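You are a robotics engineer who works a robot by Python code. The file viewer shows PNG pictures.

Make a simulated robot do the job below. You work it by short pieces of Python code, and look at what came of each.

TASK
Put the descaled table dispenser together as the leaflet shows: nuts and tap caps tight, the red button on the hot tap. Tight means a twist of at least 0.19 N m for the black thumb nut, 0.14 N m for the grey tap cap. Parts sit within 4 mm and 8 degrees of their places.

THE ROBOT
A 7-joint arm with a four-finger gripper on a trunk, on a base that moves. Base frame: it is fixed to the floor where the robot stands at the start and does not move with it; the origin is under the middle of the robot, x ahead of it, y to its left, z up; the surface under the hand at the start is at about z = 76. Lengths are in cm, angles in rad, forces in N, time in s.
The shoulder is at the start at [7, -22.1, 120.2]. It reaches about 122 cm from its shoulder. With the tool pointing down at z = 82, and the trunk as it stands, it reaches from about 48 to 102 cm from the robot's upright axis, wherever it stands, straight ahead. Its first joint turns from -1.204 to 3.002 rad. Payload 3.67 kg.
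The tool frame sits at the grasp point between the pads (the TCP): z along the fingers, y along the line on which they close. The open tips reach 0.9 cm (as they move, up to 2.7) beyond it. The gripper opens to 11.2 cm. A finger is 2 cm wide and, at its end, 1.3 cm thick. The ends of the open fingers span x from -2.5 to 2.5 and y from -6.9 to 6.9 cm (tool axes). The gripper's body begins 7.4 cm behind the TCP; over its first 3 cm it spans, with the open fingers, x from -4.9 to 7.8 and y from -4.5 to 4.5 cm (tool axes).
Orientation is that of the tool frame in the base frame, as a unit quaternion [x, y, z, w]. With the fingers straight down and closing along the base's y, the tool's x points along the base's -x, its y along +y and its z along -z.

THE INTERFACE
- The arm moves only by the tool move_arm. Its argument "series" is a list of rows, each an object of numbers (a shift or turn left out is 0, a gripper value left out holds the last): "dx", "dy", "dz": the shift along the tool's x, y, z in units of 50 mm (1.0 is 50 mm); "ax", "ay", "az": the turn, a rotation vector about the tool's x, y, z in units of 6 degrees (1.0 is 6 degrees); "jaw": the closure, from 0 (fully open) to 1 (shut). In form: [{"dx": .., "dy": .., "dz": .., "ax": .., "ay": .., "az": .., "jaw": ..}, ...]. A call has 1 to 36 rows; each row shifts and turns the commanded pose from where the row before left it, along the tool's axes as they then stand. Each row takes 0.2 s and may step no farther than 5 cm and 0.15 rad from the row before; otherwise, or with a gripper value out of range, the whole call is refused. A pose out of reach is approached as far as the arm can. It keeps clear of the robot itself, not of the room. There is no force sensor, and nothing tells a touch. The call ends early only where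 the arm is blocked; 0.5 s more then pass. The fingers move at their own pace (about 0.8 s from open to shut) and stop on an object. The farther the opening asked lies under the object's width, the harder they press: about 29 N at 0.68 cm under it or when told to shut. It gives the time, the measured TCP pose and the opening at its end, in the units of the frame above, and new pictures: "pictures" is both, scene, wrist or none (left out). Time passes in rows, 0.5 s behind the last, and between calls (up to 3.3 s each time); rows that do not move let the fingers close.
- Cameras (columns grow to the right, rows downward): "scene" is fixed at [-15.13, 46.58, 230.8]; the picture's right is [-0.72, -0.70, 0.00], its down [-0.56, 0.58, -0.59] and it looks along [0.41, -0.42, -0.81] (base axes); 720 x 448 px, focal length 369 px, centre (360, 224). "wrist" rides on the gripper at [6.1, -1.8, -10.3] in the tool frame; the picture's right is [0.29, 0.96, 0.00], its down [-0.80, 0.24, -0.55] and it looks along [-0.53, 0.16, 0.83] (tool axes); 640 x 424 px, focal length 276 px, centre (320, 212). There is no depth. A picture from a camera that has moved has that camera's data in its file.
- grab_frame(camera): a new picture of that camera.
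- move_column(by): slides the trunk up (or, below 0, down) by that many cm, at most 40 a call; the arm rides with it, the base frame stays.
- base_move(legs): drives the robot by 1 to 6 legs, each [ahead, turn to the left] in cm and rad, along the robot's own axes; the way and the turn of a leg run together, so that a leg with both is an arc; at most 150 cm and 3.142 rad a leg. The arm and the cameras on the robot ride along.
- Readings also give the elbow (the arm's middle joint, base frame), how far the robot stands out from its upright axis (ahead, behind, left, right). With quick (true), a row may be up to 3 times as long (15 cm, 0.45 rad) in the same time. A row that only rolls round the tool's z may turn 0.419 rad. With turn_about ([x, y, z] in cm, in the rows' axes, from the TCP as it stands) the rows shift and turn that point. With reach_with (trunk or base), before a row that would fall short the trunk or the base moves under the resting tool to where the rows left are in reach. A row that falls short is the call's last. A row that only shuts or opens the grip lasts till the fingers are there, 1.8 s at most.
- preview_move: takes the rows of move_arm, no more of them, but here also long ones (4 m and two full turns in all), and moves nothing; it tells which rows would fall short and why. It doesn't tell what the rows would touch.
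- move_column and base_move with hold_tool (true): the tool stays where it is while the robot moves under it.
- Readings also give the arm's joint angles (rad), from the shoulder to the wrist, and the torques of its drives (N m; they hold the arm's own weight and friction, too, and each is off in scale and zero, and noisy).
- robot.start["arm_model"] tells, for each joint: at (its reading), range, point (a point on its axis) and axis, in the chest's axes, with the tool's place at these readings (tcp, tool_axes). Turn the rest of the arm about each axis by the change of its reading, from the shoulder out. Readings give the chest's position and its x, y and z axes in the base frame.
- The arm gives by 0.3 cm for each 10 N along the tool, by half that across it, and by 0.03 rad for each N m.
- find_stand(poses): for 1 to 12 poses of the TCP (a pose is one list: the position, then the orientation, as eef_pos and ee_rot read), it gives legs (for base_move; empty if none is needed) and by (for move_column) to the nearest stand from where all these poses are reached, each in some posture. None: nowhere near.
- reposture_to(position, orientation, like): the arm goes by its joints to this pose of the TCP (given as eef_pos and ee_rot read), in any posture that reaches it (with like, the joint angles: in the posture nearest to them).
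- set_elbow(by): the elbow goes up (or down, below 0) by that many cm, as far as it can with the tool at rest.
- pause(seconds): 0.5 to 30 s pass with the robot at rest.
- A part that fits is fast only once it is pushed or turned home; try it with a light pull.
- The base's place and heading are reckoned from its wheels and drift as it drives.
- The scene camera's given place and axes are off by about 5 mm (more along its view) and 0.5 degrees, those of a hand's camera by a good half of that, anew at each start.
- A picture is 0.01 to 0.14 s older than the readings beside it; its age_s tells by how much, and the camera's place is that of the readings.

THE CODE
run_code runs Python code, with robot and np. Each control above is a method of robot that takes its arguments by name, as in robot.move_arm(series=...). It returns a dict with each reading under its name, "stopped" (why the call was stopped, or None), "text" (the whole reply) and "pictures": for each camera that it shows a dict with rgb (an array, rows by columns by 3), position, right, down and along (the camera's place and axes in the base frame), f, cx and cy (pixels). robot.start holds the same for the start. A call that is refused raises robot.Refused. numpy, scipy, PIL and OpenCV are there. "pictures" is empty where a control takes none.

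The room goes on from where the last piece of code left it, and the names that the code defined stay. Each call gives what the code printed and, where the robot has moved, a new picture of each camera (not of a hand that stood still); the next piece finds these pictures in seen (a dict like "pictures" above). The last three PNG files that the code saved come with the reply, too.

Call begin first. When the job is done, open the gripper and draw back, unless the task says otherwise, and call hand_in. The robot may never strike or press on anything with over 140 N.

Request:
begin()

```text
The code runs in /workdir/runs/start0.
time: 0.0
eef_pos: [63.35, 3.22, 109.21]
ee_rot: [0.0, 1.0, 0.0, 0.0]
gripper_width: 11.2
joint angles: [2.62, -0.023, 0.515, 1.932, -0.335, -0.764, 0.712]
joint torques: [33.06, 7.62, 3.21, -13.06, -0.01, -0.19, 0.04]
elbow: [35.58, -19.01, 163.34]
trunk travel left (down, up): [-65.0, 19.0]
robot x, y, heading: [0.0, -0.21, 0.0]
stands out: [70.5, 28.0, 30.0, 30.0]
chest position: [-0.06, 0.01, 120.27]
chest axes: [[1.0, 0.0, -0.0002], [0.0, 1.0, 0.0002], [0.0002, -0.0002, 1.0]]
at 0 s; pictures: scene, wrist
```

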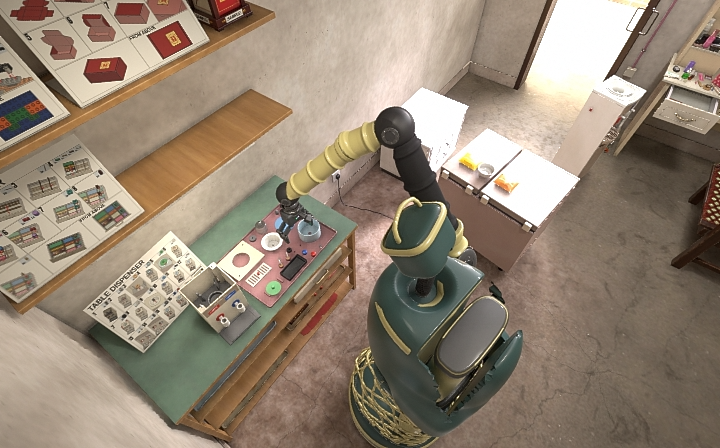

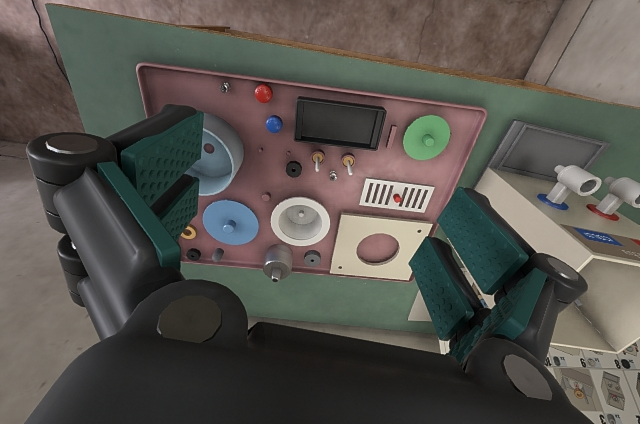

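```python
import pprint
s=robot.start
for k,v in s.items():
    if k not in('pictures',): print(k, v)
for c,p in s['pictures'].items():
    print(c,{k:v for k,v in p.items() if k!='rgb'})
from PIL import Image
im=Image.fromarray(s['pictures']['scene']['rgb'])
im.crop((70,170,370,400)).resize((1500,1150),Image.LANCZOS).save('a.png')
Image.fromarray(s['pictures']['wrist']['rgb']).resize((1600,1060),Image.LANCZOS).save('b.png')
print([m for m in dir(robot) if not m.startswith('_')])
```

```text
stopped None
text time: 0.0
eef_pos: [63.35, 3.22, 109.21]
ee_rot: [0.0, 1.0, 0.0, 0.0]
gripper_width: 11.2
joint angles: [2.62, -0.023, 0.515, 1.932, -0.335, -0.764, 0.712]
joint torques: [33.06, 7.62, 3.21, -13.06, -0.01, -0.19, 0.04]
elbow: [35.58, -19.01, 163.34]
trunk travel left (down, up): [-65.0, 19.0]
robot x, y, heading: [0.0, -0.21, 0.0]
stands out: [70.5, 28.0, 30.0, 30.0]
chest position: [-0.06, 0.01, 120.27]
chest axes: [[1.0, 0.0, -0.0002], [0.0, 1.0, 0.0002], [0.0002, -0.0002, 1.0]]
time 0.0
eef_pos [63.35, 3.22, 109.21]
ee_rot [0.0, 1.0, 0.0, 0.0]
gripper_width 11.2
joint angles [2.62, -0.023, 0.515, 1.932, -0.335, -0.764, 0.712]
joint torques [33.06, 7.62, 3.21, -13.06, -0.01, -0.19, 0.04]
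elbow [35.58, -19.01, 163.34]
trunk travel left (down, up) [-65.0, 19.0]
robot x, y, heading [0.0, -0.21, 0.0]
stands out [70.5, 28.0, 30.0, 30.0]
chest position [-0.06, 0.01, 120.27]
chest axes [[1.0, 0.0, -0.0002], [0.0, 1.0, 0.0002], [0.0002, -0.0002, 1.0]]
arm_model {'at': [2.61974, -0.02321, 0.51505, 1.9326, -0.3358, -0.76428, 0.71192], 'range': [[-1.15192, 2.96706], [-0.40143, 2.56563], [-2.56563, 2.56563], [0.03491, 2.51327], [-2.86234, 2.86234], [-2.00713, 2.00713], [-3.00197, 3.00197]], 'point': [[6.98, -13.6, 0.01], [6.98, -22.13, 0.01], [14.75, -21.76, 13.53], [35.62, -19.11, 43.46], [46.34, -11.45, 34.77], [63.45, 3.31, 11.21], [63.45, 3.31, 5.71]], 'axis': [[0.0, -1.0, 0.0002], [0.867, -0.0001, -0.4983], [0.4982, 0.0234, 0.8668], [-0.4372, 0.8701, 0.2278], [0.524, 0.4522, -0.7217], [0.6536, -0.7568, 0.0004], [0.0004, -0.0001, -1.0]], 'slides': [False, False, False, False, False, False, False], 'tcp': [63.46, 3.31, -10.94], 'tool_axes': [[-1.0, -0.0005, -0.0004], [-0.0005, 1.0, -0.0001], [0.0004, -0.0001, -1.0]]}
scene {'position': array([-15.13,  46.58, 230.8 ]), 'right': array([-0.7164, -0.6977,  0.    ]), 'down': array([-0.5627,  0.5778, -0.5912]), 'along': array([ 0.4124, -0.4235, -0.8066]), 'f': 368.7, 'cx': 360.0, 'cy': 224.0, 'age_s': 0.037}
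wrist {'position': array([ 57.38,   1.41, 119.42]), 'right': array([-0.2881,  0.9576, -0.0012]), 'down': array([0.7969, 0.2404, 0.5541]), 'along': array([ 0.5309,  0.1587, -0.8324]), 'f': 276.3, 'cx': 320.0, 'cy': 212.0, 'age_s': 0.047}
['Refused', 'start']
at 0 s; pictures: a.png, b.png
```

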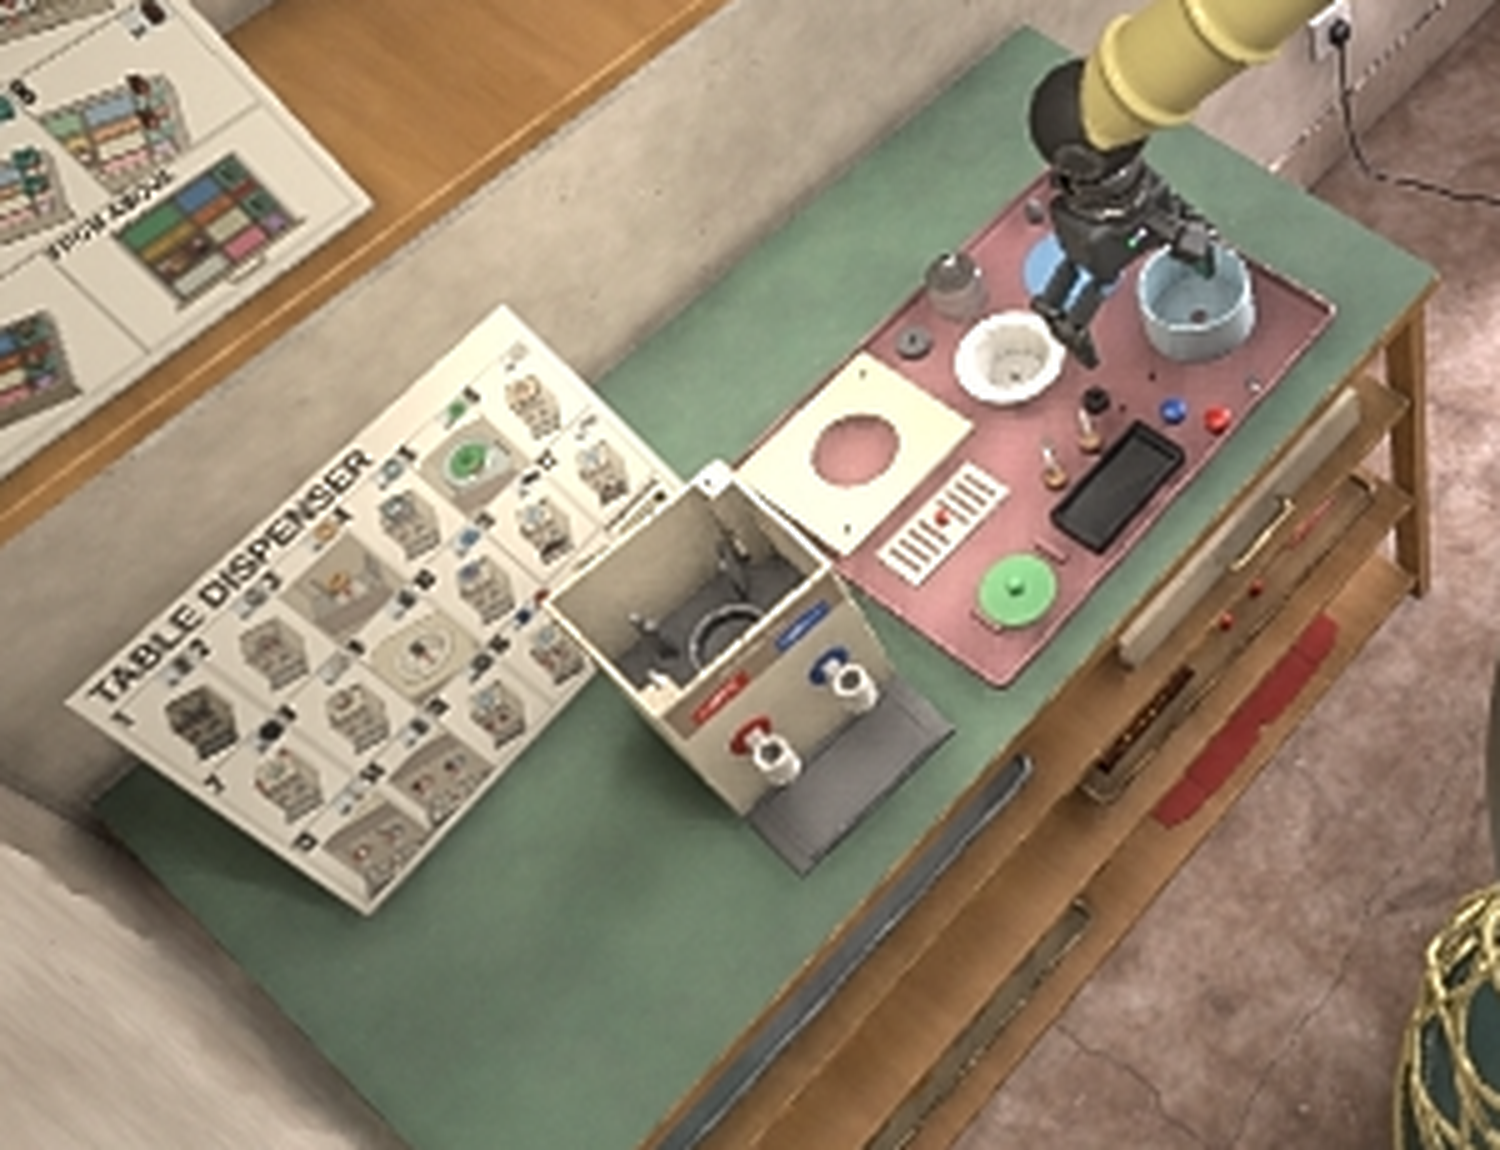

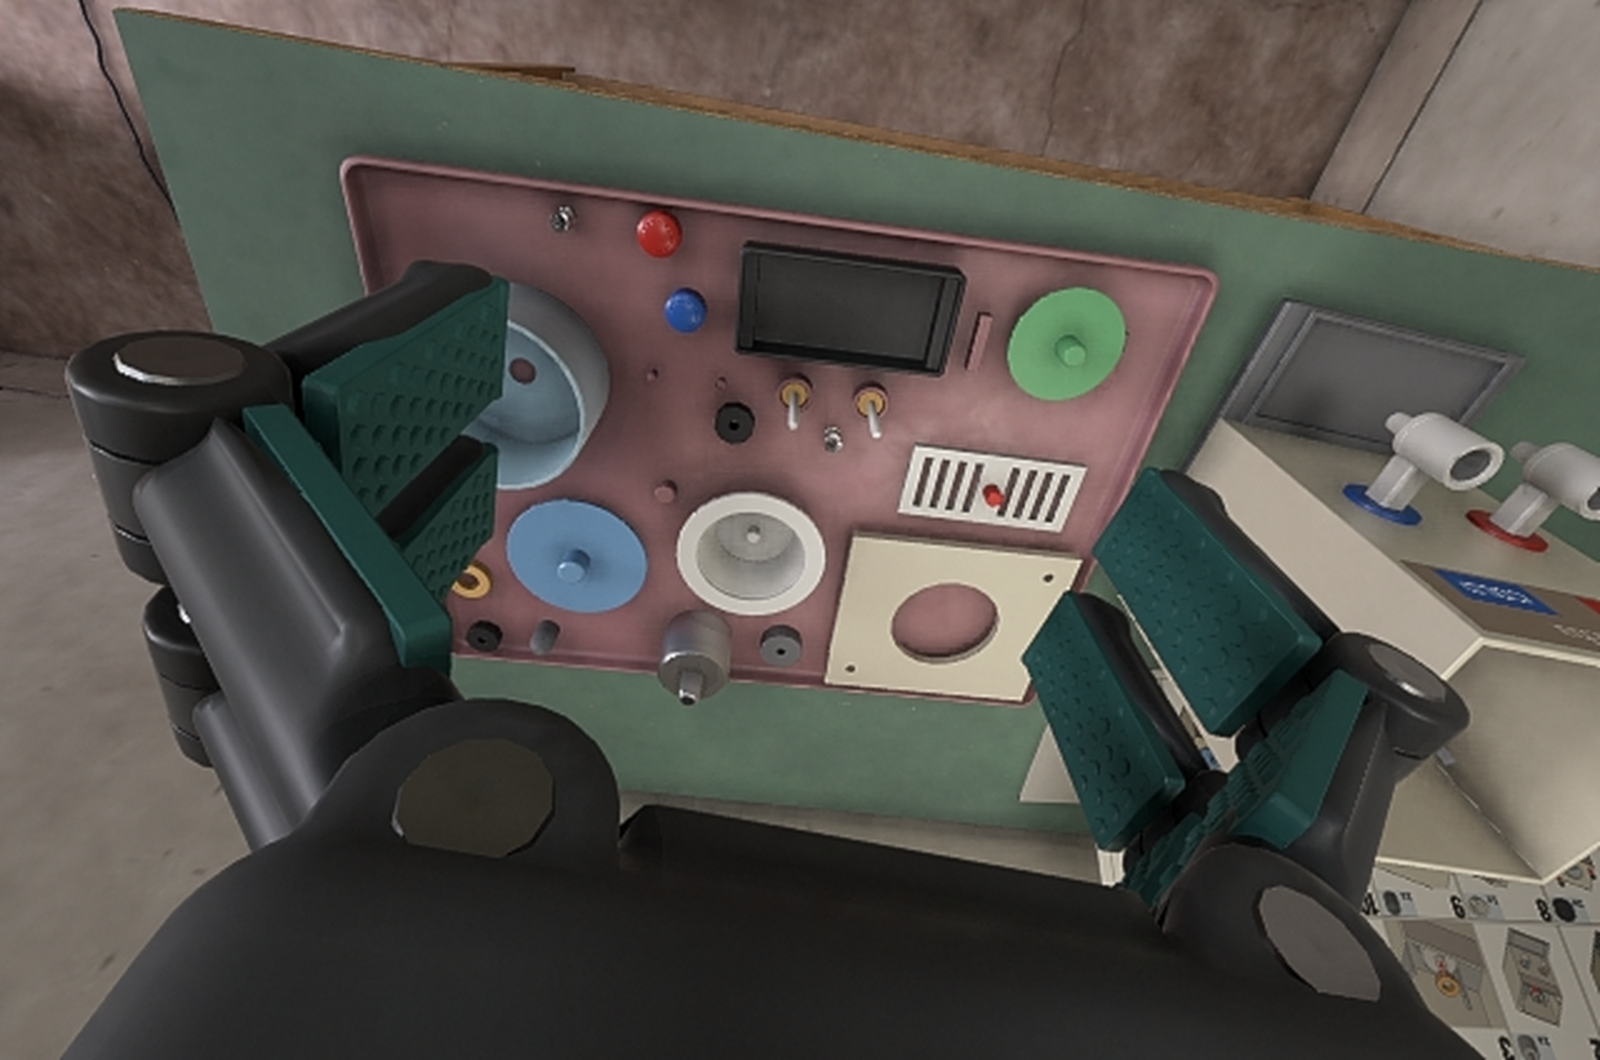

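```python
open('/workdir/runs/start0/h.py','w').write('''
import numpy as np, cv2, pickle
from PIL import Image, ImageDraw
from scipy.spatial.transform import Rotation as Rot
def ray(p,u,v):
    d=np.array(p['along'])+np.array(p['right'])*(u-p['cx'])/p['f']+np.array(p['down'])*(v-p['cy'])/p['f']
    return np.array(p['position'],float),d/np.linalg.norm(d)
def onz(p,u,v,z):
    o,d=ray(p,u,v); return o+d*(z-o[2])/d[2]
def proj(p,X):
    X=np.asarray(X,float)-p['position']
    z=X@p['along']
    return np.stack([p['cx']+p['f']*(X@p['right'])/z,p['cy']+p['f']*(X@p['down'])/z],-1)
def tri(obs):
    A=np.zeros((3,3));b=np.zeros(3)
    for p,u,v in obs:
        o,d=ray(p,u,v);M=np.eye(3)-np.outer(d,d);A+=M;b+=M@o
    X=np.linalg.solve(A,b)
    return X,[np.round(proj(p,X)-[u,v],1).tolist() for p,u,v in obs]
''')
exec(open('/workdir/runs/start0/h.py').read())
np.set_printoptions(precision=2,suppress=True,linewidth=160)
S0=s['pictures']['scene'];W0=s['pictures']['wrist']
def sc(u,v): return (70+u/5,170+v/5)
def wr(u,v): return (u/2.5,v/2.5)
for n,a,b in [('red',(1216,419),(659,233)),('blue',(1172,410),(685,310)),('green',(1016,585),(1072,350)),('traycorner',(1000,688),(1216,273)),('traycorner2',(1335,310),(343,160)),('tapblue',(850,682),(1476,466)),('bodytop',(829,565),(1480,638)),('tablecorner',(1437,275),(115,10)),('basecorner',(955,728),(1284,298))]:
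    print(n,tri([(S0,*sc(*a)),(W0,*wr(*b))]))
for n,a in [('lf bottom left',(367,912)),('lf br',(690,560))]:
    print(n,onz(S0,*sc(*a),76))
for n,a in [('tl',(68,700)),('tr',(502,305))]:
  for z in (95,100,105,110):
    print(n,onz(S0,*sc(*a),z))
for n,a in [('b1',(545,598)),('b2',(718,463)),('b3',(829,565)),('b4',(660,712))]:
    print(n,onz(S0,*sc(*a),98))
```

```text
red (array([66.44, -4.24, 79.06]), [[-0.9, 0.2], [-2.4, -2.7]])
blue (array([69.89, -1.87, 79.77]), [[-0.7, -0.0], [-1.3, -2.3]])
green (array([65.48, 20.09, 80.48]), [[-0.6, -0.2], [-0.1, -2.0]])
traycorner (array([59.62, 26.85, 78.26]), [[-0.4, -0.1], [-0.1, -1.5]])
traycorner2 (array([ 69.08, -22.7 ,  75.26]), [[-0.3, 0.8], [-3.6, 0.2]])
tapblue (array([62.92, 36.56, 90.3 ]), [[-0.4, -0.3], [0.3, -2.0]])
bodytop (array([67.46, 32.53, 98.95]), [[-0.2, -0.1], [0.2, -1.0]])
tablecorner (array([ 65.36, -34.1 ,  74.09]), [[-0.0, 0.4], [-1.6, 0.5]])
basecorner (array([59.69, 31.81, 77.83]), [[-0.5, -0.2], [-0.0, -1.6]])
lf bottom left [82.31 75.26 76.  ]
lf br [91.42 38.84 76.  ]
tl [102.51  80.27  95.  ]
tl [ 98.18  79.03 100.  ]
tl [ 93.85  77.79 105.  ]
tl [ 89.52  76.55 110.  ]
tr [112.75  37.66  95.  ]
tr [108.04  37.98 100.  ]
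tr [103.33  38.31 105.  ]
tr [ 98.62  38.64 110.  ]
b1 [81.58 49.76 98.  ]
b2 [82.42 33.43 98.  ]
b3 [67.93 32.43 98.  ]
b4 [66.72 48.54 98.  ]
at 0 s; pictures: none, as the robot has not moved
```

```python
for n,a in [('table back right',(275,175)),('table front right',(357,225)),('table back left',(88,331)),('table front left',(179,422))]:
    print(n,onz(S0,*a,76))
for n,a in [('shelf front right',(293,110)),('shelf back right',(251,89)),('shelf front left',(10,318))]:
  for z in (120,130,140,150):
    print(n,onz(S0,*a,z))
open('/workdir/runs/start0/h2.py','w').write('''
R0=Rot.from_quat([0,1,0,0])
def RD(yaw=0,pitch=0,roll=0):
    # degrees; pitch>0: fingers lean toward (yawed) +x
    return Rot.from_euler('z',yaw,degrees=True)*Rot.from_euler('y',-pitch,degrees=True)*Rot.from_euler('x',roll,degrees=True)*R0
class St: pass
def upd(r):
    st.r=r; st.p=np.array(r['eef_pos'],float); st.R=Rot.from_quat(r['ee_rot']); st.w=r['gripper_width']; st.q=np.array(r['joint angles']); st.tau=np.array(r['joint torques'])
    if r.get('stopped'): print('STOPPED',r['stopped'])
    return r
def rows_between(p0,Ra,p1,Rb,step=3.0,astep=0.12,jaw=None):
    d=np.asarray(p1,float)-p0; rv=(Ra.inv()*Rb).as_rotvec()
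    n=int(max(1,np.ceil(np.linalg.norm(d)/step),np.ceil(np.linalg.norm(rv)/astep)))
    rows=[]
    for i in range(n):
        Ri=Ra*Rot.from_rotvec(rv*i/n)
        dl=Ri.inv().apply(d/n)/5; a=np.degrees(rv/n)/6
        row=dict(dx=float(dl[0]),dy=float(dl[1]),dz=float(dl[2]),ax=float(a[0]),ay=float(a[1]),az=float(a[2]))
        if jaw is not None: row['jaw']=float(jaw)
        rows.append(row)
    return rows
def send(rows,pictures=None,**kw):
    r=None
    for i in range(0,len(rows),36):
        k=dict(kw)
        if pictures and i+36>=len(rows): k['pictures']=pictures
        r=upd(robot.move_arm(series=rows[i:i+36],**k))
        if r.get('stopped'): break
    return r
def yawof(R):
    x=R.apply([1,0,0]); return np.degrees(np.arctan2(-x[1],-x[0]))
def show(tag=''):
    print(tag,'p',st.p,'yaw %.1f'%yawof(st.R),'z-axis',np.round(st.R.apply([0,0,1]),3).tolist(),'w',st.w,'q',st.q,'t',st.r['time'])
def goto(p,R=None,step=3.0,astep=0.12,jaw=None,pictures=None):
    if R is None: R=st.R
    return send(rows_between(st.p,st.R,p,R,step,astep,jaw),pictures)
def prev(p,R):
    return robot.preview_move(series=rows_between(st.p,st.R,p,R,15,0.4))['text']
def snap(name=None,cam='wrist'):
    r=robot.grab_frame(camera=cam); p=r['pictures'][cam]
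    p=dict(p); p['tp']=st.p.copy(); p['tq']=st.R.as_quat(); p['w']=st.w
    if name: PIC[name]=p; pickle.dump(p,open('/workdir/runs/start0/pic_%s.pkl'%name,'wb'))
    return p
def save(p,fn,box=None,k=2.5,rot=False):
    im=Image.fromarray(p['rgb'])
    if box: im=im.crop(box)
    im=im.resize((int(im.width*k),int(im.height*k)),Image.BICUBIC)
    if rot: im=im.rotate(180)
    im.save(fn)
''')
exec(open('/workdir/runs/start0/h2.py').read())
st=St();PIC={};upd(s);show()
print(prev([72,58,108],RD(-16.7,20)))
print(prev([74,41,110],RD(0,0)))
print(prev([74,41,85],RD(0,0)))
```

```text
table back right [123.58 -25.6   76.  ]
table front right [ 64.68 -33.15  76.  ]
table back left [107.93  87.55  76.  ]
table front left [48.48 78.16 76.  ]
shelf front right [112.15 -37.85 120.  ]
shelf front right [100.66 -30.23 130.  ]
shelf front right [ 89.17 -22.61 140.  ]
shelf front right [ 77.69 -14.99 150.  ]
shelf back right [140.75 -33.93 120.  ]
shelf back right [126.68 -26.66 130.  ]
shelf back right [112.61 -19.4  140.  ]
shelf back right [ 98.54 -12.13 150.  ]
shelf front left [ 94.71  91.27 120.  ]
shelf front left [ 84.79  87.24 130.  ]
shelf front left [ 74.88  83.2  140.  ]
shelf front left [ 64.97  79.17 150.  ]
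 p [ 63.35   3.22 109.21] yaw -0.0 z-axis [0.0, 0.0, -1.0] w 11.2 q [ 2.62 -0.02  0.52  1.93 -0.34 -0.76  0.71] t 0.0
would fall short: row 4 (row 4: joint 2 at its end (1 is at the shoulder); short by 11.3 cm and 0.087 rad; no clear posture reaches the last pose from here; with reach_with the robot looks for a place from which the rows are in reach)
every row is in reach
every row is in reach
at 0 s; pictures: scene, wrist
```

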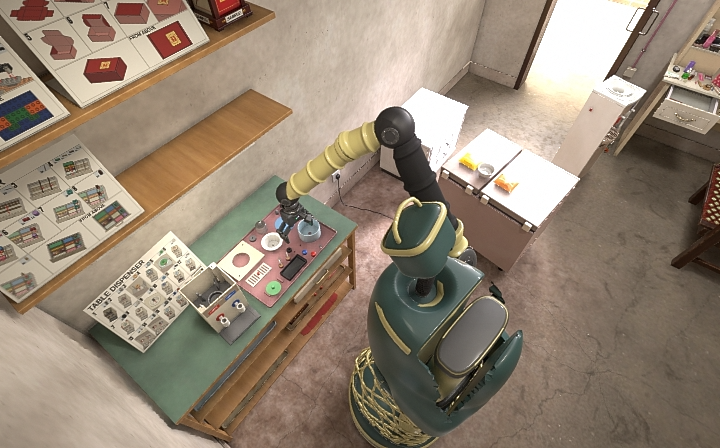

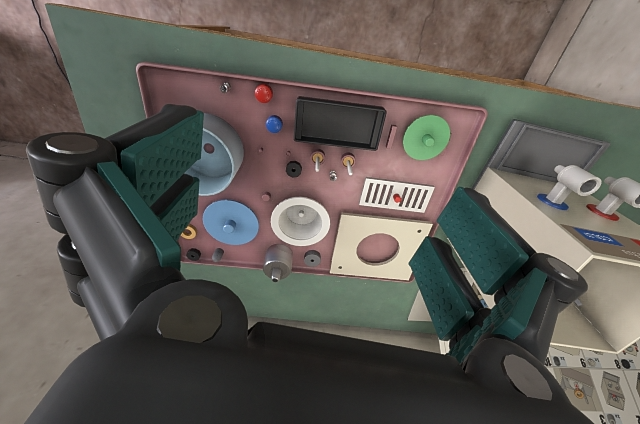

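```python
goto([60,3.2,115]);show()
r=upd(robot.base_move(legs=[[-15,0],[0,0.7],[26,0],[0,-0.4]]))
print(r['text'])
```

```text
p [ 60.04   3.21 115.05] yaw -0.0 z-axis [0.002, 0.002, -1.0] w 11.2 q [ 2.73  0.01  0.55  1.98 -0.3  -0.84  0.71] t 1.1
STOPPED stopped in leg 3: the robot was blocked (the scanner: something stands in the base's way); the commanded pose is now the measured one
time: 10.0
eef_pos: [42.85, 53.18, 115.04]
ee_rot: [-0.342, 0.94, 0.0, 0.0]
gripper_width: 11.2
joint angles: [2.731, 0.01, 0.552, 1.976, -0.297, -0.838, 0.712]
joint torques: [29.18, 7.03, 3.42, -13.64, 0.0, -0.1, 0.05]
elbow: [35.68, 15.9, 166.75]
trunk travel left (down, up): [-65.0, 19.0]
robot x, y, heading: [-1.01, 12.32, 0.701]
stands out: [67.1, 28.0, 30.0, 30.1]
chest position: [-1.14, 12.01, 120.21]
chest axes: [[0.7647, 0.6443, -0.0001], [-0.6443, 0.7647, 0.0002], [0.0002, -0.0001, 1.0]]
stopped in leg 3: the robot was blocked (the scanner: something stands in the base's way); the commanded pose is now the measured one
at 10 s; pictures: scene, wrist
```

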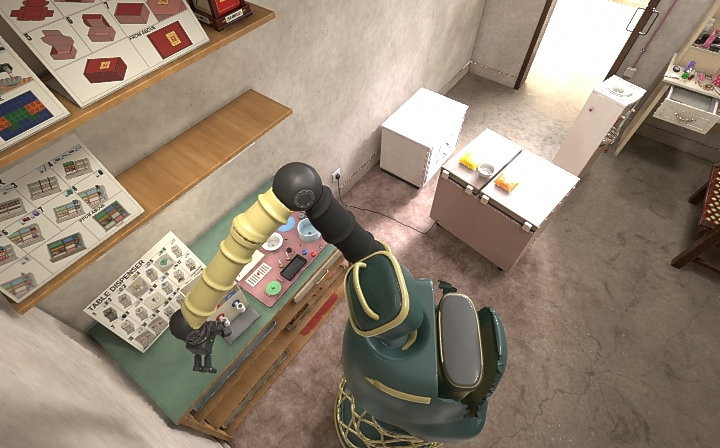

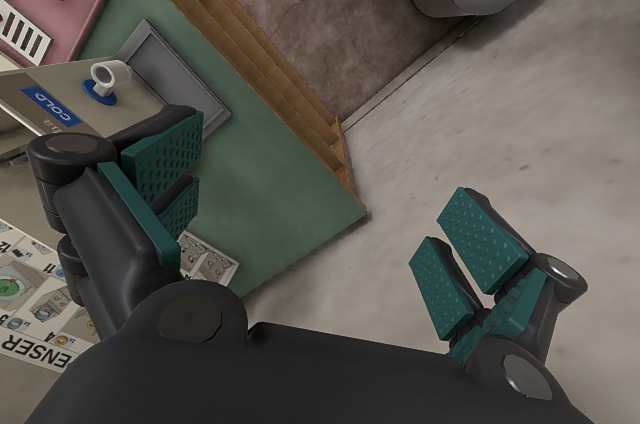

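```python
p=seen['wrist']
for a in [(342,122),(440,42),(490,5),(415,10),(470,17),(520,3)]:
    print(a,onz(p,*a,0))
print(onz(p,369,215,76),onz(p,242,300,76),onz(p,170,0,76))
save(p,'a.png')
```

```text
(342, 122) [50.27 82.51  0.  ]
(440, 42) [ 3.   76.93  0.  ]
(490, 5) [-16.17  75.76   0.  ]
(415, 10) [ 7.22 62.24  0.  ]
(470, 17) [-9.03 75.36  0.  ]
(520, 3) [-25.42  81.11   0.  ]
[48.87 81.7  76.  ] [90.77 87.74 76.  ] [55.35 33.4  76.  ]
at 10 s; pictures: a.png
```

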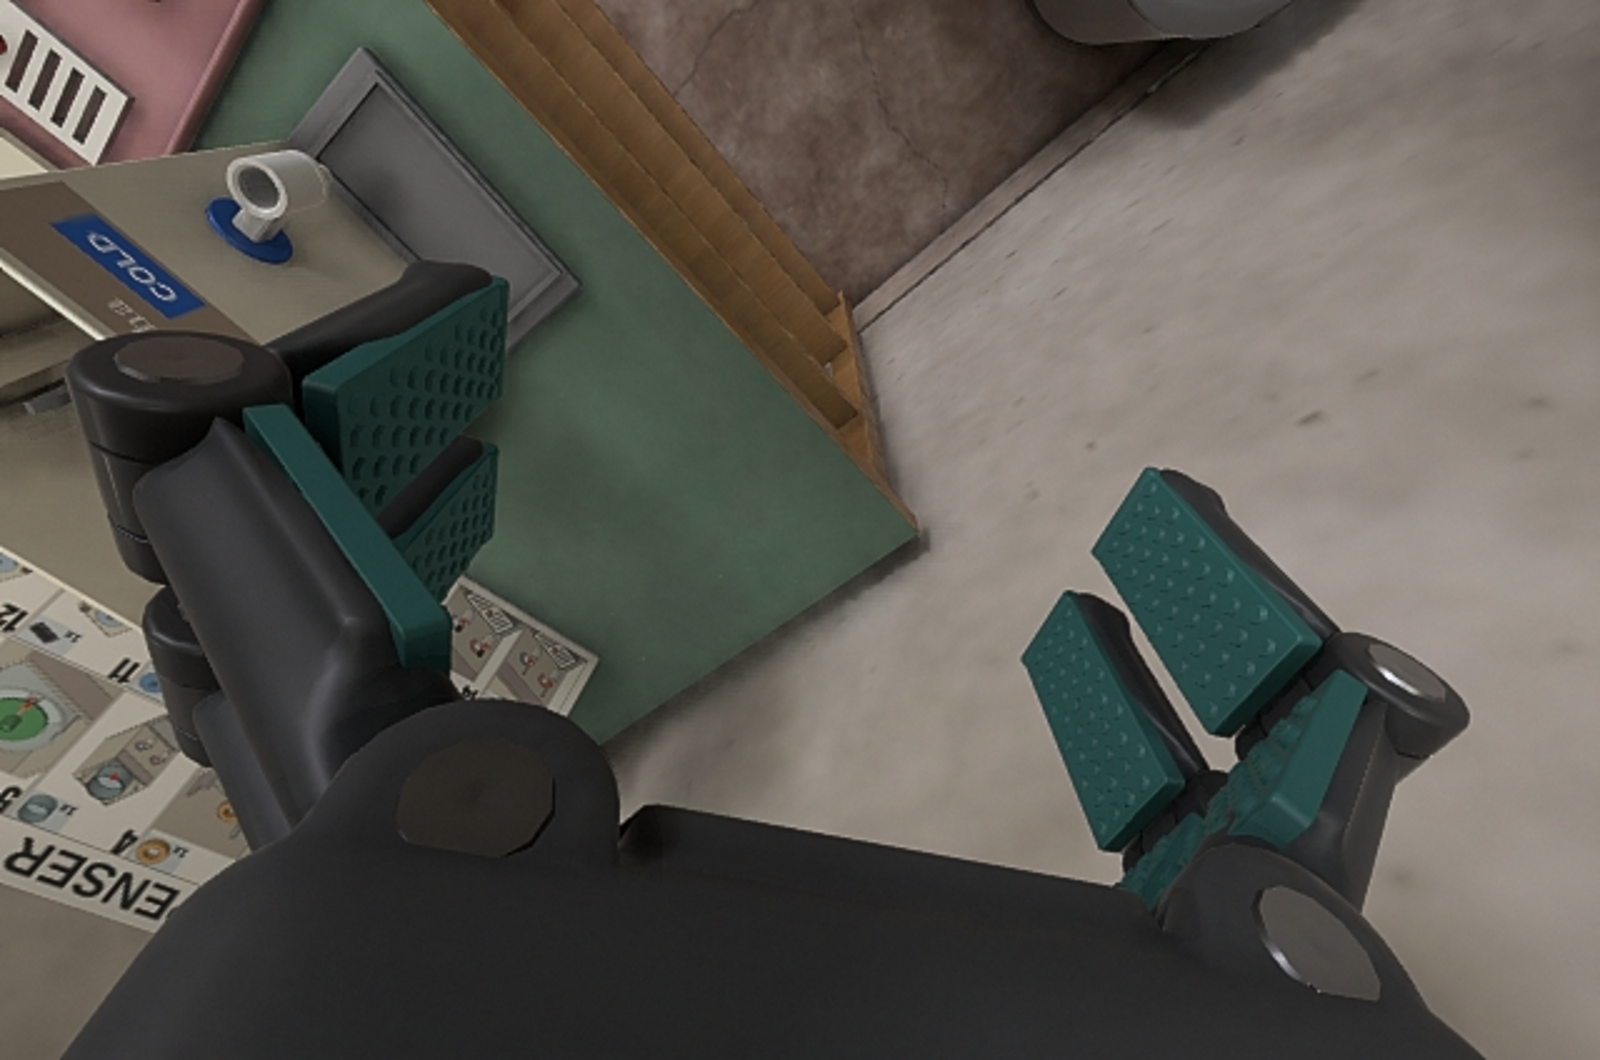

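```python
r=upd(robot.base_move(legs=[[0,-0.65],[7,0],[0,0.25]]))
print(r['text'])
```

```text
STOPPED stopped in leg 1: the robot was blocked (the scanner: something stands in the base's way); the commanded pose is now the measured one
time: 15.7
eef_pos: [54.82, 34.46, 115.03]
ee_rot: [-0.164, 0.987, -0.001, 0.001]
gripper_width: 11.2
joint angles: [2.731, 0.01, 0.552, 1.976, -0.297, -0.838, 0.712]
joint torques: [28.94, 7.34, 3.11, -13.24, -0.01, -0.15, 0.05]
elbow: [34.76, 2.27, 166.85]
trunk travel left (down, up): [-65.0, 19.0]
robot x, y, heading: [-1.03, 11.78, 0.33]
stands out: [67.1, 28.0, 30.0, 30.1]
chest position: [-1.14, 12.0, 120.21]
chest axes: [[0.9461, 0.3238, -0.0002], [-0.3238, 0.9461, 0.0002], [0.0002, -0.0001, 1.0]]
stopped in leg 1: the robot was blocked (the scanner: something stands in the base's way); the commanded pose is now the measured one
at 16 s; pictures: scene, wrist
```

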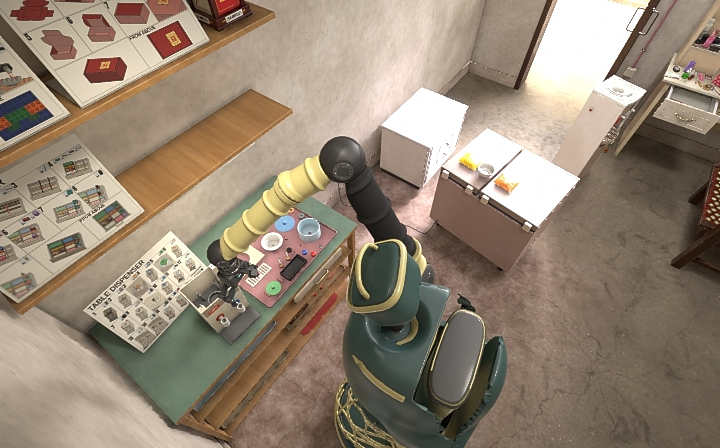

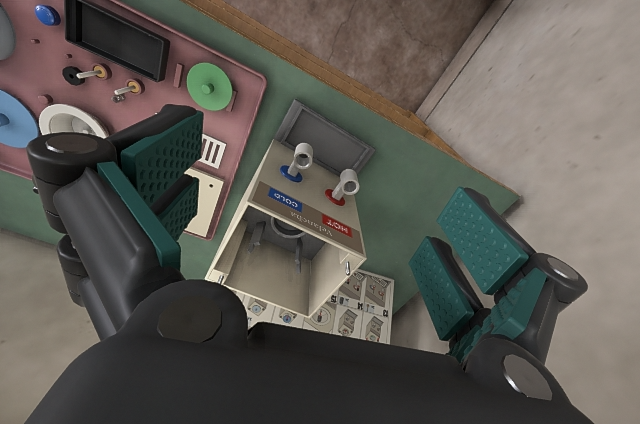

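```python
for P,R in [([72,60,108],RD(-9,20)),([72,68,100],RD(-9,20)),([74,41,110],RD(0,0)),([74,41,85],RD(0,0)),([70,-18,80],RD(0,0)),([88,-18,80],RD(0,0)),([84,20,80],RD(0,0)),([62,40,80],RD(0,0))]:
    print(P,prev(P,R))
```

```text
[72, 60, 108] every row is in reach
[72, 68, 100] every row is in reach
[74, 41, 110] every row is in reach
[74, 41, 85] every row is in reach
[70, -18, 80] every row is in reach
[88, -18, 80] every row is in reach
[84, 20, 80] every row is in reach
[62, 40, 80] every row is in reach
at 16 s; pictures: scene, wrist
```

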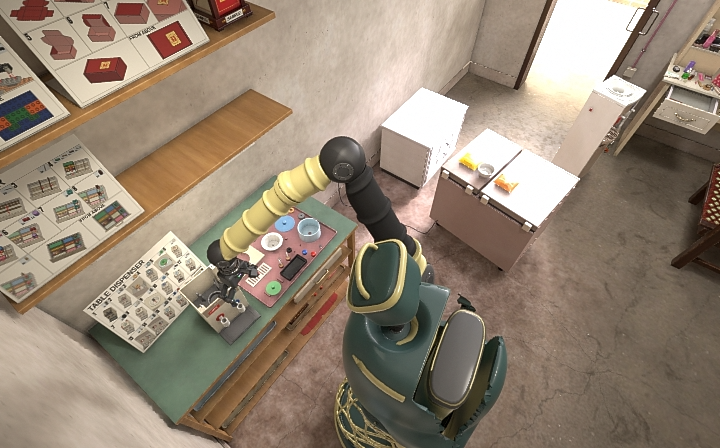

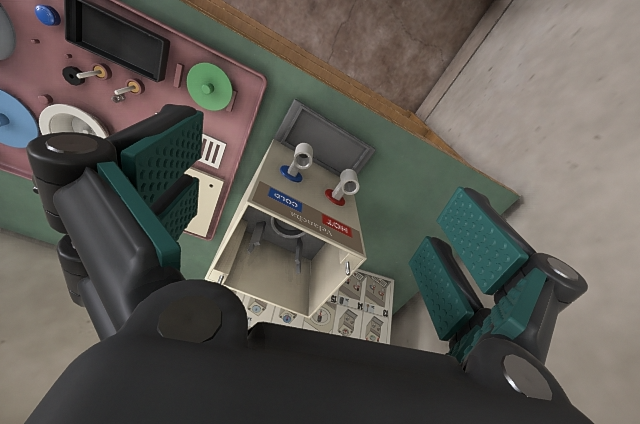

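```python
goto([74,60,112],RD(-9,25));show()
p=snap('L0');save(p,'a.png',rot=True)
```

```text
p [ 74.02  60.07 112.03] yaw -9.1 z-axis [0.411, -0.062, -0.91] w 11.2 q [ 2.29 -0.28  0.65  1.2  -0.83 -1.03  1.51] t 18.4
at 18 s; pictures: scene, wrist, a.png
```

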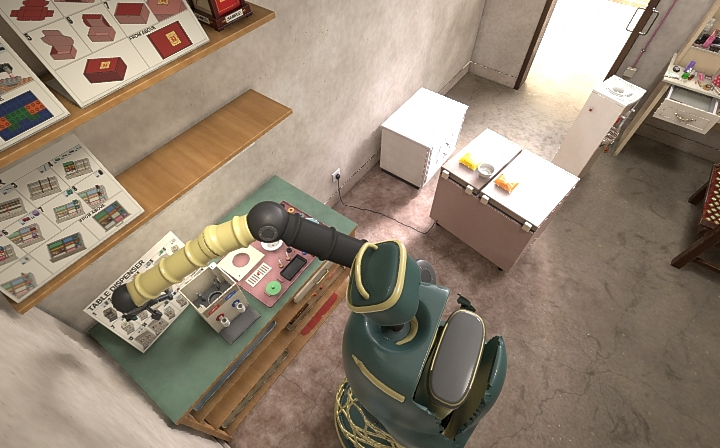

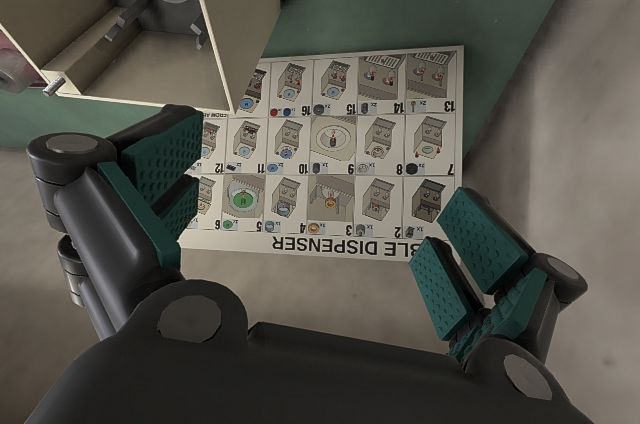

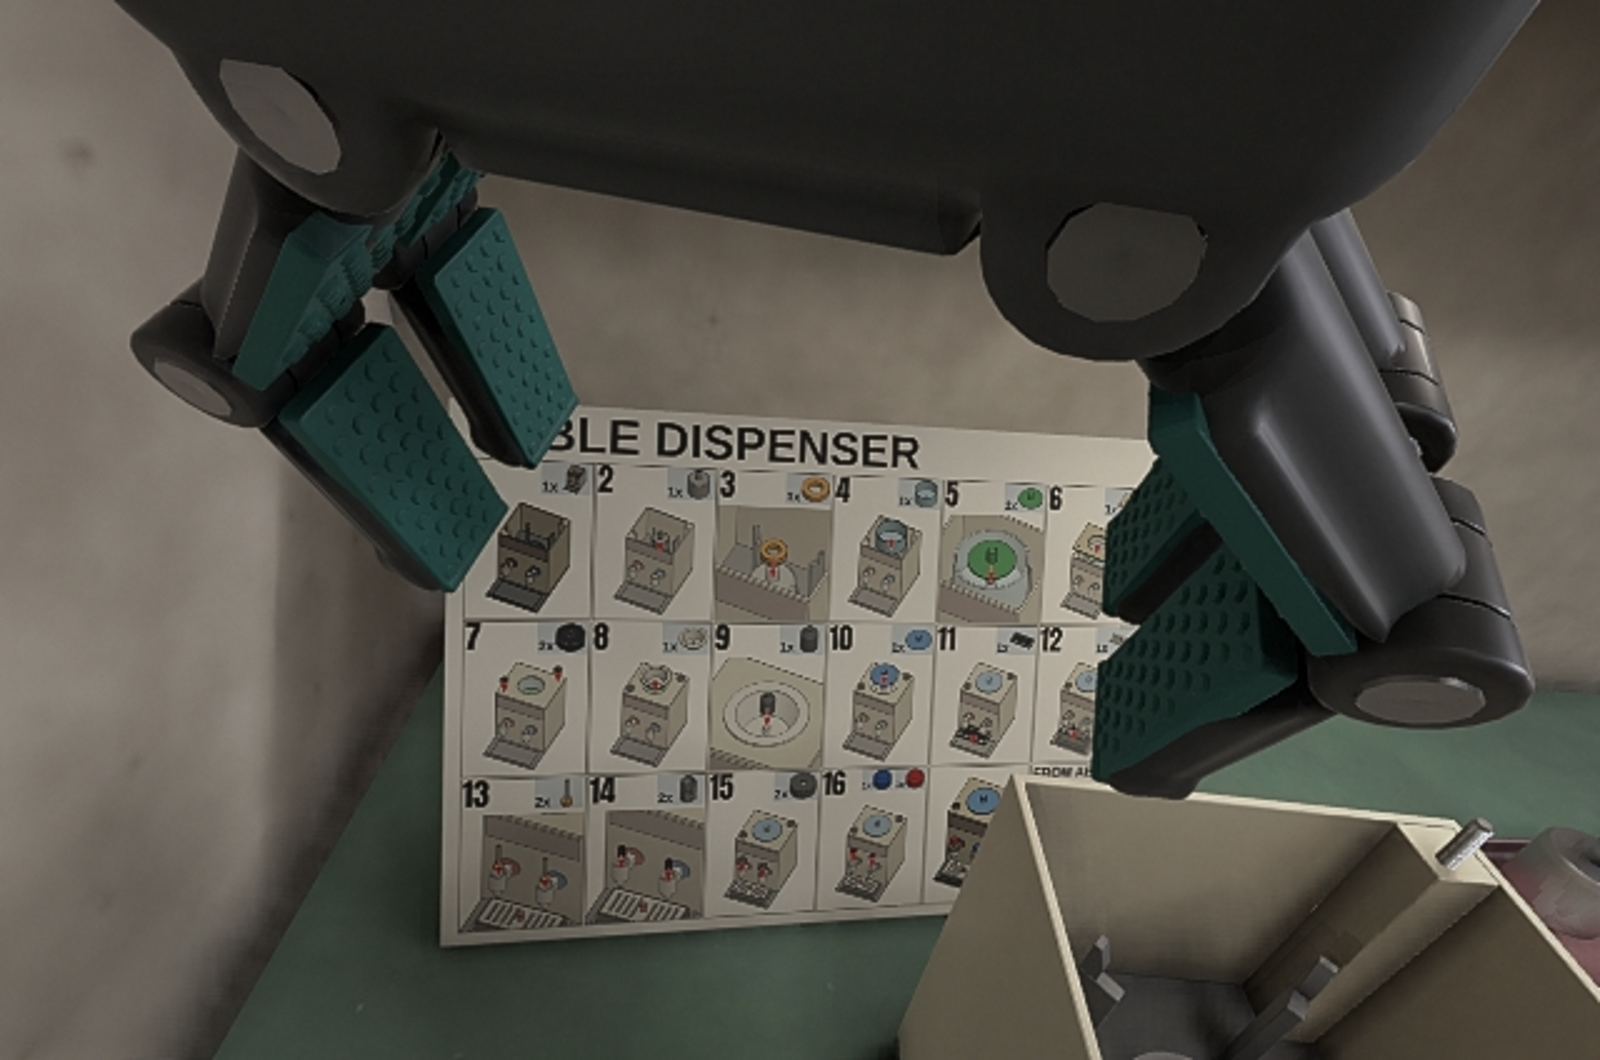

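```python
def unrot(u,v,k=2.5): return (640-u/k,424-v/k)
L0=PIC['L0']
print(tri([(S0,*sc(367,912)),(L0,*unrot(441,946))]))
print(tri([(S0,*sc(466,458)),(L0,*unrot(991,560))]))
print(tri([(S0,*sc(425,658)),(L0,*unrot(766,712))]))
print(tri([(S0,*sc(372,462)),(L0,*unrot(920,452))]))
print(tri([(S0,*sc(545,598)),(L0,*unrot(1014,777))]))
```

```text
(array([79.72, 74.71, 80.93]), [[-1.4, -0.2], [-1.3, -4.5]])
(array([101.13,  48.26,  94.72]), [[-1.6, -0.0], [-2.6, -2.8]])
(array([89.53, 60.32, 90.52]), [[-2.2, 0.8], [-5.3, -3.2]])
(array([ 99.97,  54.03, 101.96]), [[-2.4, 0.7], [-5.4, -3.0]])
(array([84.03, 49.9 , 95.11]), [[-0.6, -0.4], [-0.5, -2.9]])
at 18 s; pictures: none, as the robot has not moved
```

```python
goto([80,64,104],RD(-9,25));show()
p=snap('L1');save(p,'a.png',rot=True)
```

```text
p [ 79.71  63.99 104.09] yaw -8.7 z-axis [0.424, -0.064, -0.904] w 11.2 q [ 2.04 -0.32  0.66  0.94 -0.97 -1.09  1.48] t 19.8
at 20 s; pictures: scene, wrist, a.png
```

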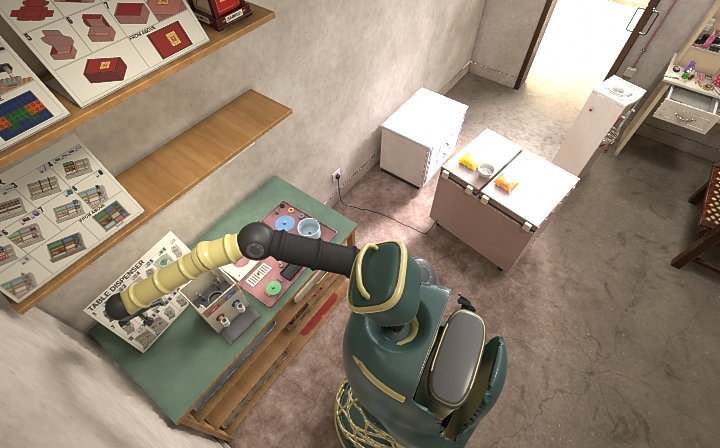

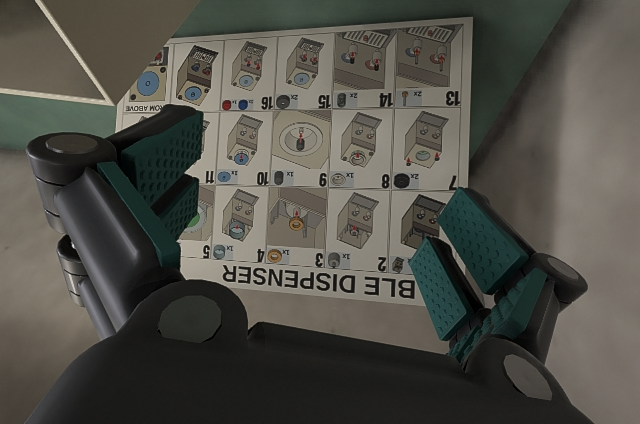

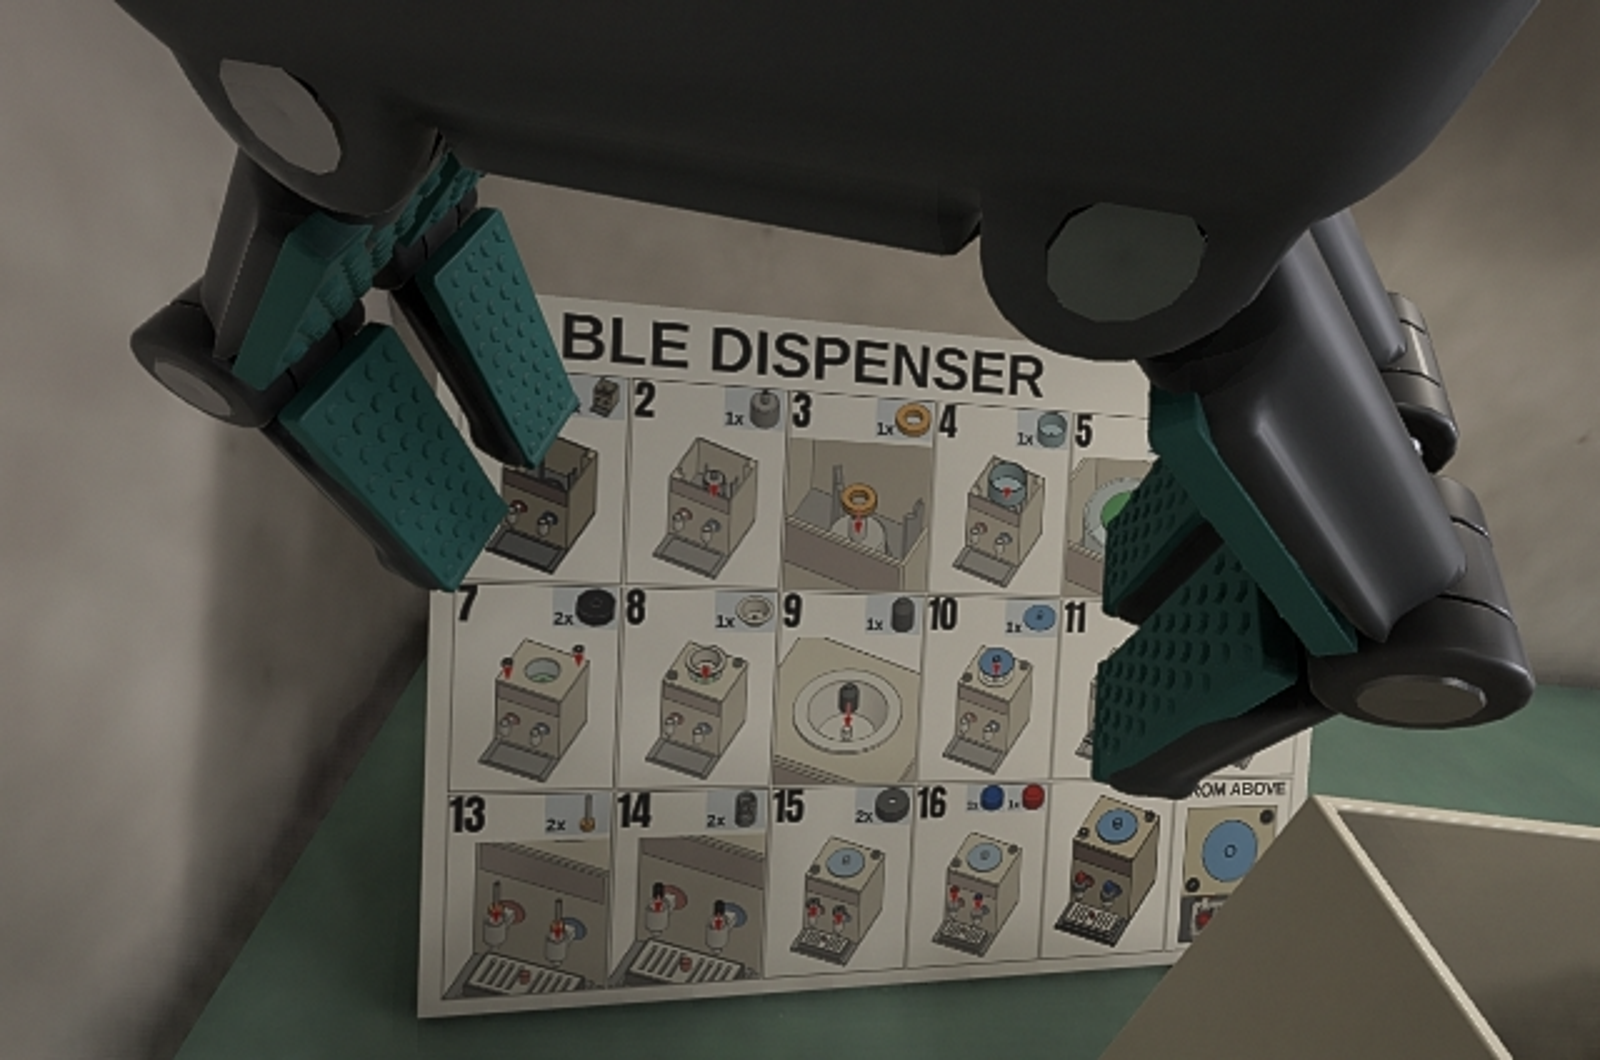

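```python
L1=PIC['L1']
pts=[]
for a,b in [((441,946),(418,1018)),((766,712),(848,717)),((920,452),(1045,378)),((816,489),(912,418)),((914,779),(1033,797)),((570,637),(595,607)),((1014,777),(1316,798))]:
    X,e=tri([(L0,*unrot(*a)),(L1,*unrot(*b))]);print(X,e);pts.append(X)
pts=np.array(pts[:6]);c=pts.mean(0);n=np.linalg.svd(pts-c)[2][2];print(c,n,(pts-c)@n)
```

```text
[81.21 76.15 78.52] [[0.2, -0.0], [-0.3, -0.0]]
[92.58 61.19 87.29] [[-0.1, -1.6], [0.1, 2.1]]
[102.86  54.43 100.92] [[-0.3, -0.4], [0.3, 0.5]]
[100.18  60.41  98.83] [[0.2, 0.2], [-0.2, -0.2]]
[92.59 51.64 83.87] [[-0.0, -0.3], [-0.0, 0.4]]
[93.54 73.3  90.09] [[-0.0, -0.0], [0.0, 0.0]]
[81.63 51.23 98.32] [[-0.0, -0.1], [-0.0, 0.1]]
[93.83 62.85 89.92] [ 0.8   0.17 -0.58] [-1.13  0.24 -0.64 -0.53  0.55  1.5 ]
at 20 s; pictures: none, as the robot has not moved
```

```python
def gam(p,g=0.7):
    q=dict(p); a=p['rgb'].astype(float)/255; a=(a/np.percentile(a,99.5)).clip(0,1)**g; q['rgb']=(a*255).astype(np.uint8); return q
for P,R in [([88,65,101],RD(-9,22)),([90,50,106],RD(-9,15))]:
    print(prev(P,R))
goto([86,65,101],RD(-9,22));show()
p=snap('L2');save(gam(p),'a.png',box=(140,0,520,330),k=4,rot=True)
goto([86,58,106],RD(-9,18))
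goto([91,47,104],RD(-9,15));show()
p=snap('L3');save(gam(p),'b.png',box=(140,0,520,330),k=4,rot=True)
```

```text
every row is in reach
every row is in reach
 p [ 86.11  65.12 100.99] yaw -9.1 z-axis [0.367, -0.063, -0.928] w 11.2 q [ 1.83 -0.36  0.64  0.56 -0.92 -1.2   1.27] t 21.0
 p [ 90.96  47.23 104.15] yaw -8.8 z-axis [0.255, -0.043, -0.966] w 11.2 q [ 2.02 -0.02  0.69  1.01 -0.93 -1.1   1.22] t 23.3
at 23 s; pictures: scene, wrist, a.png, b.png
```

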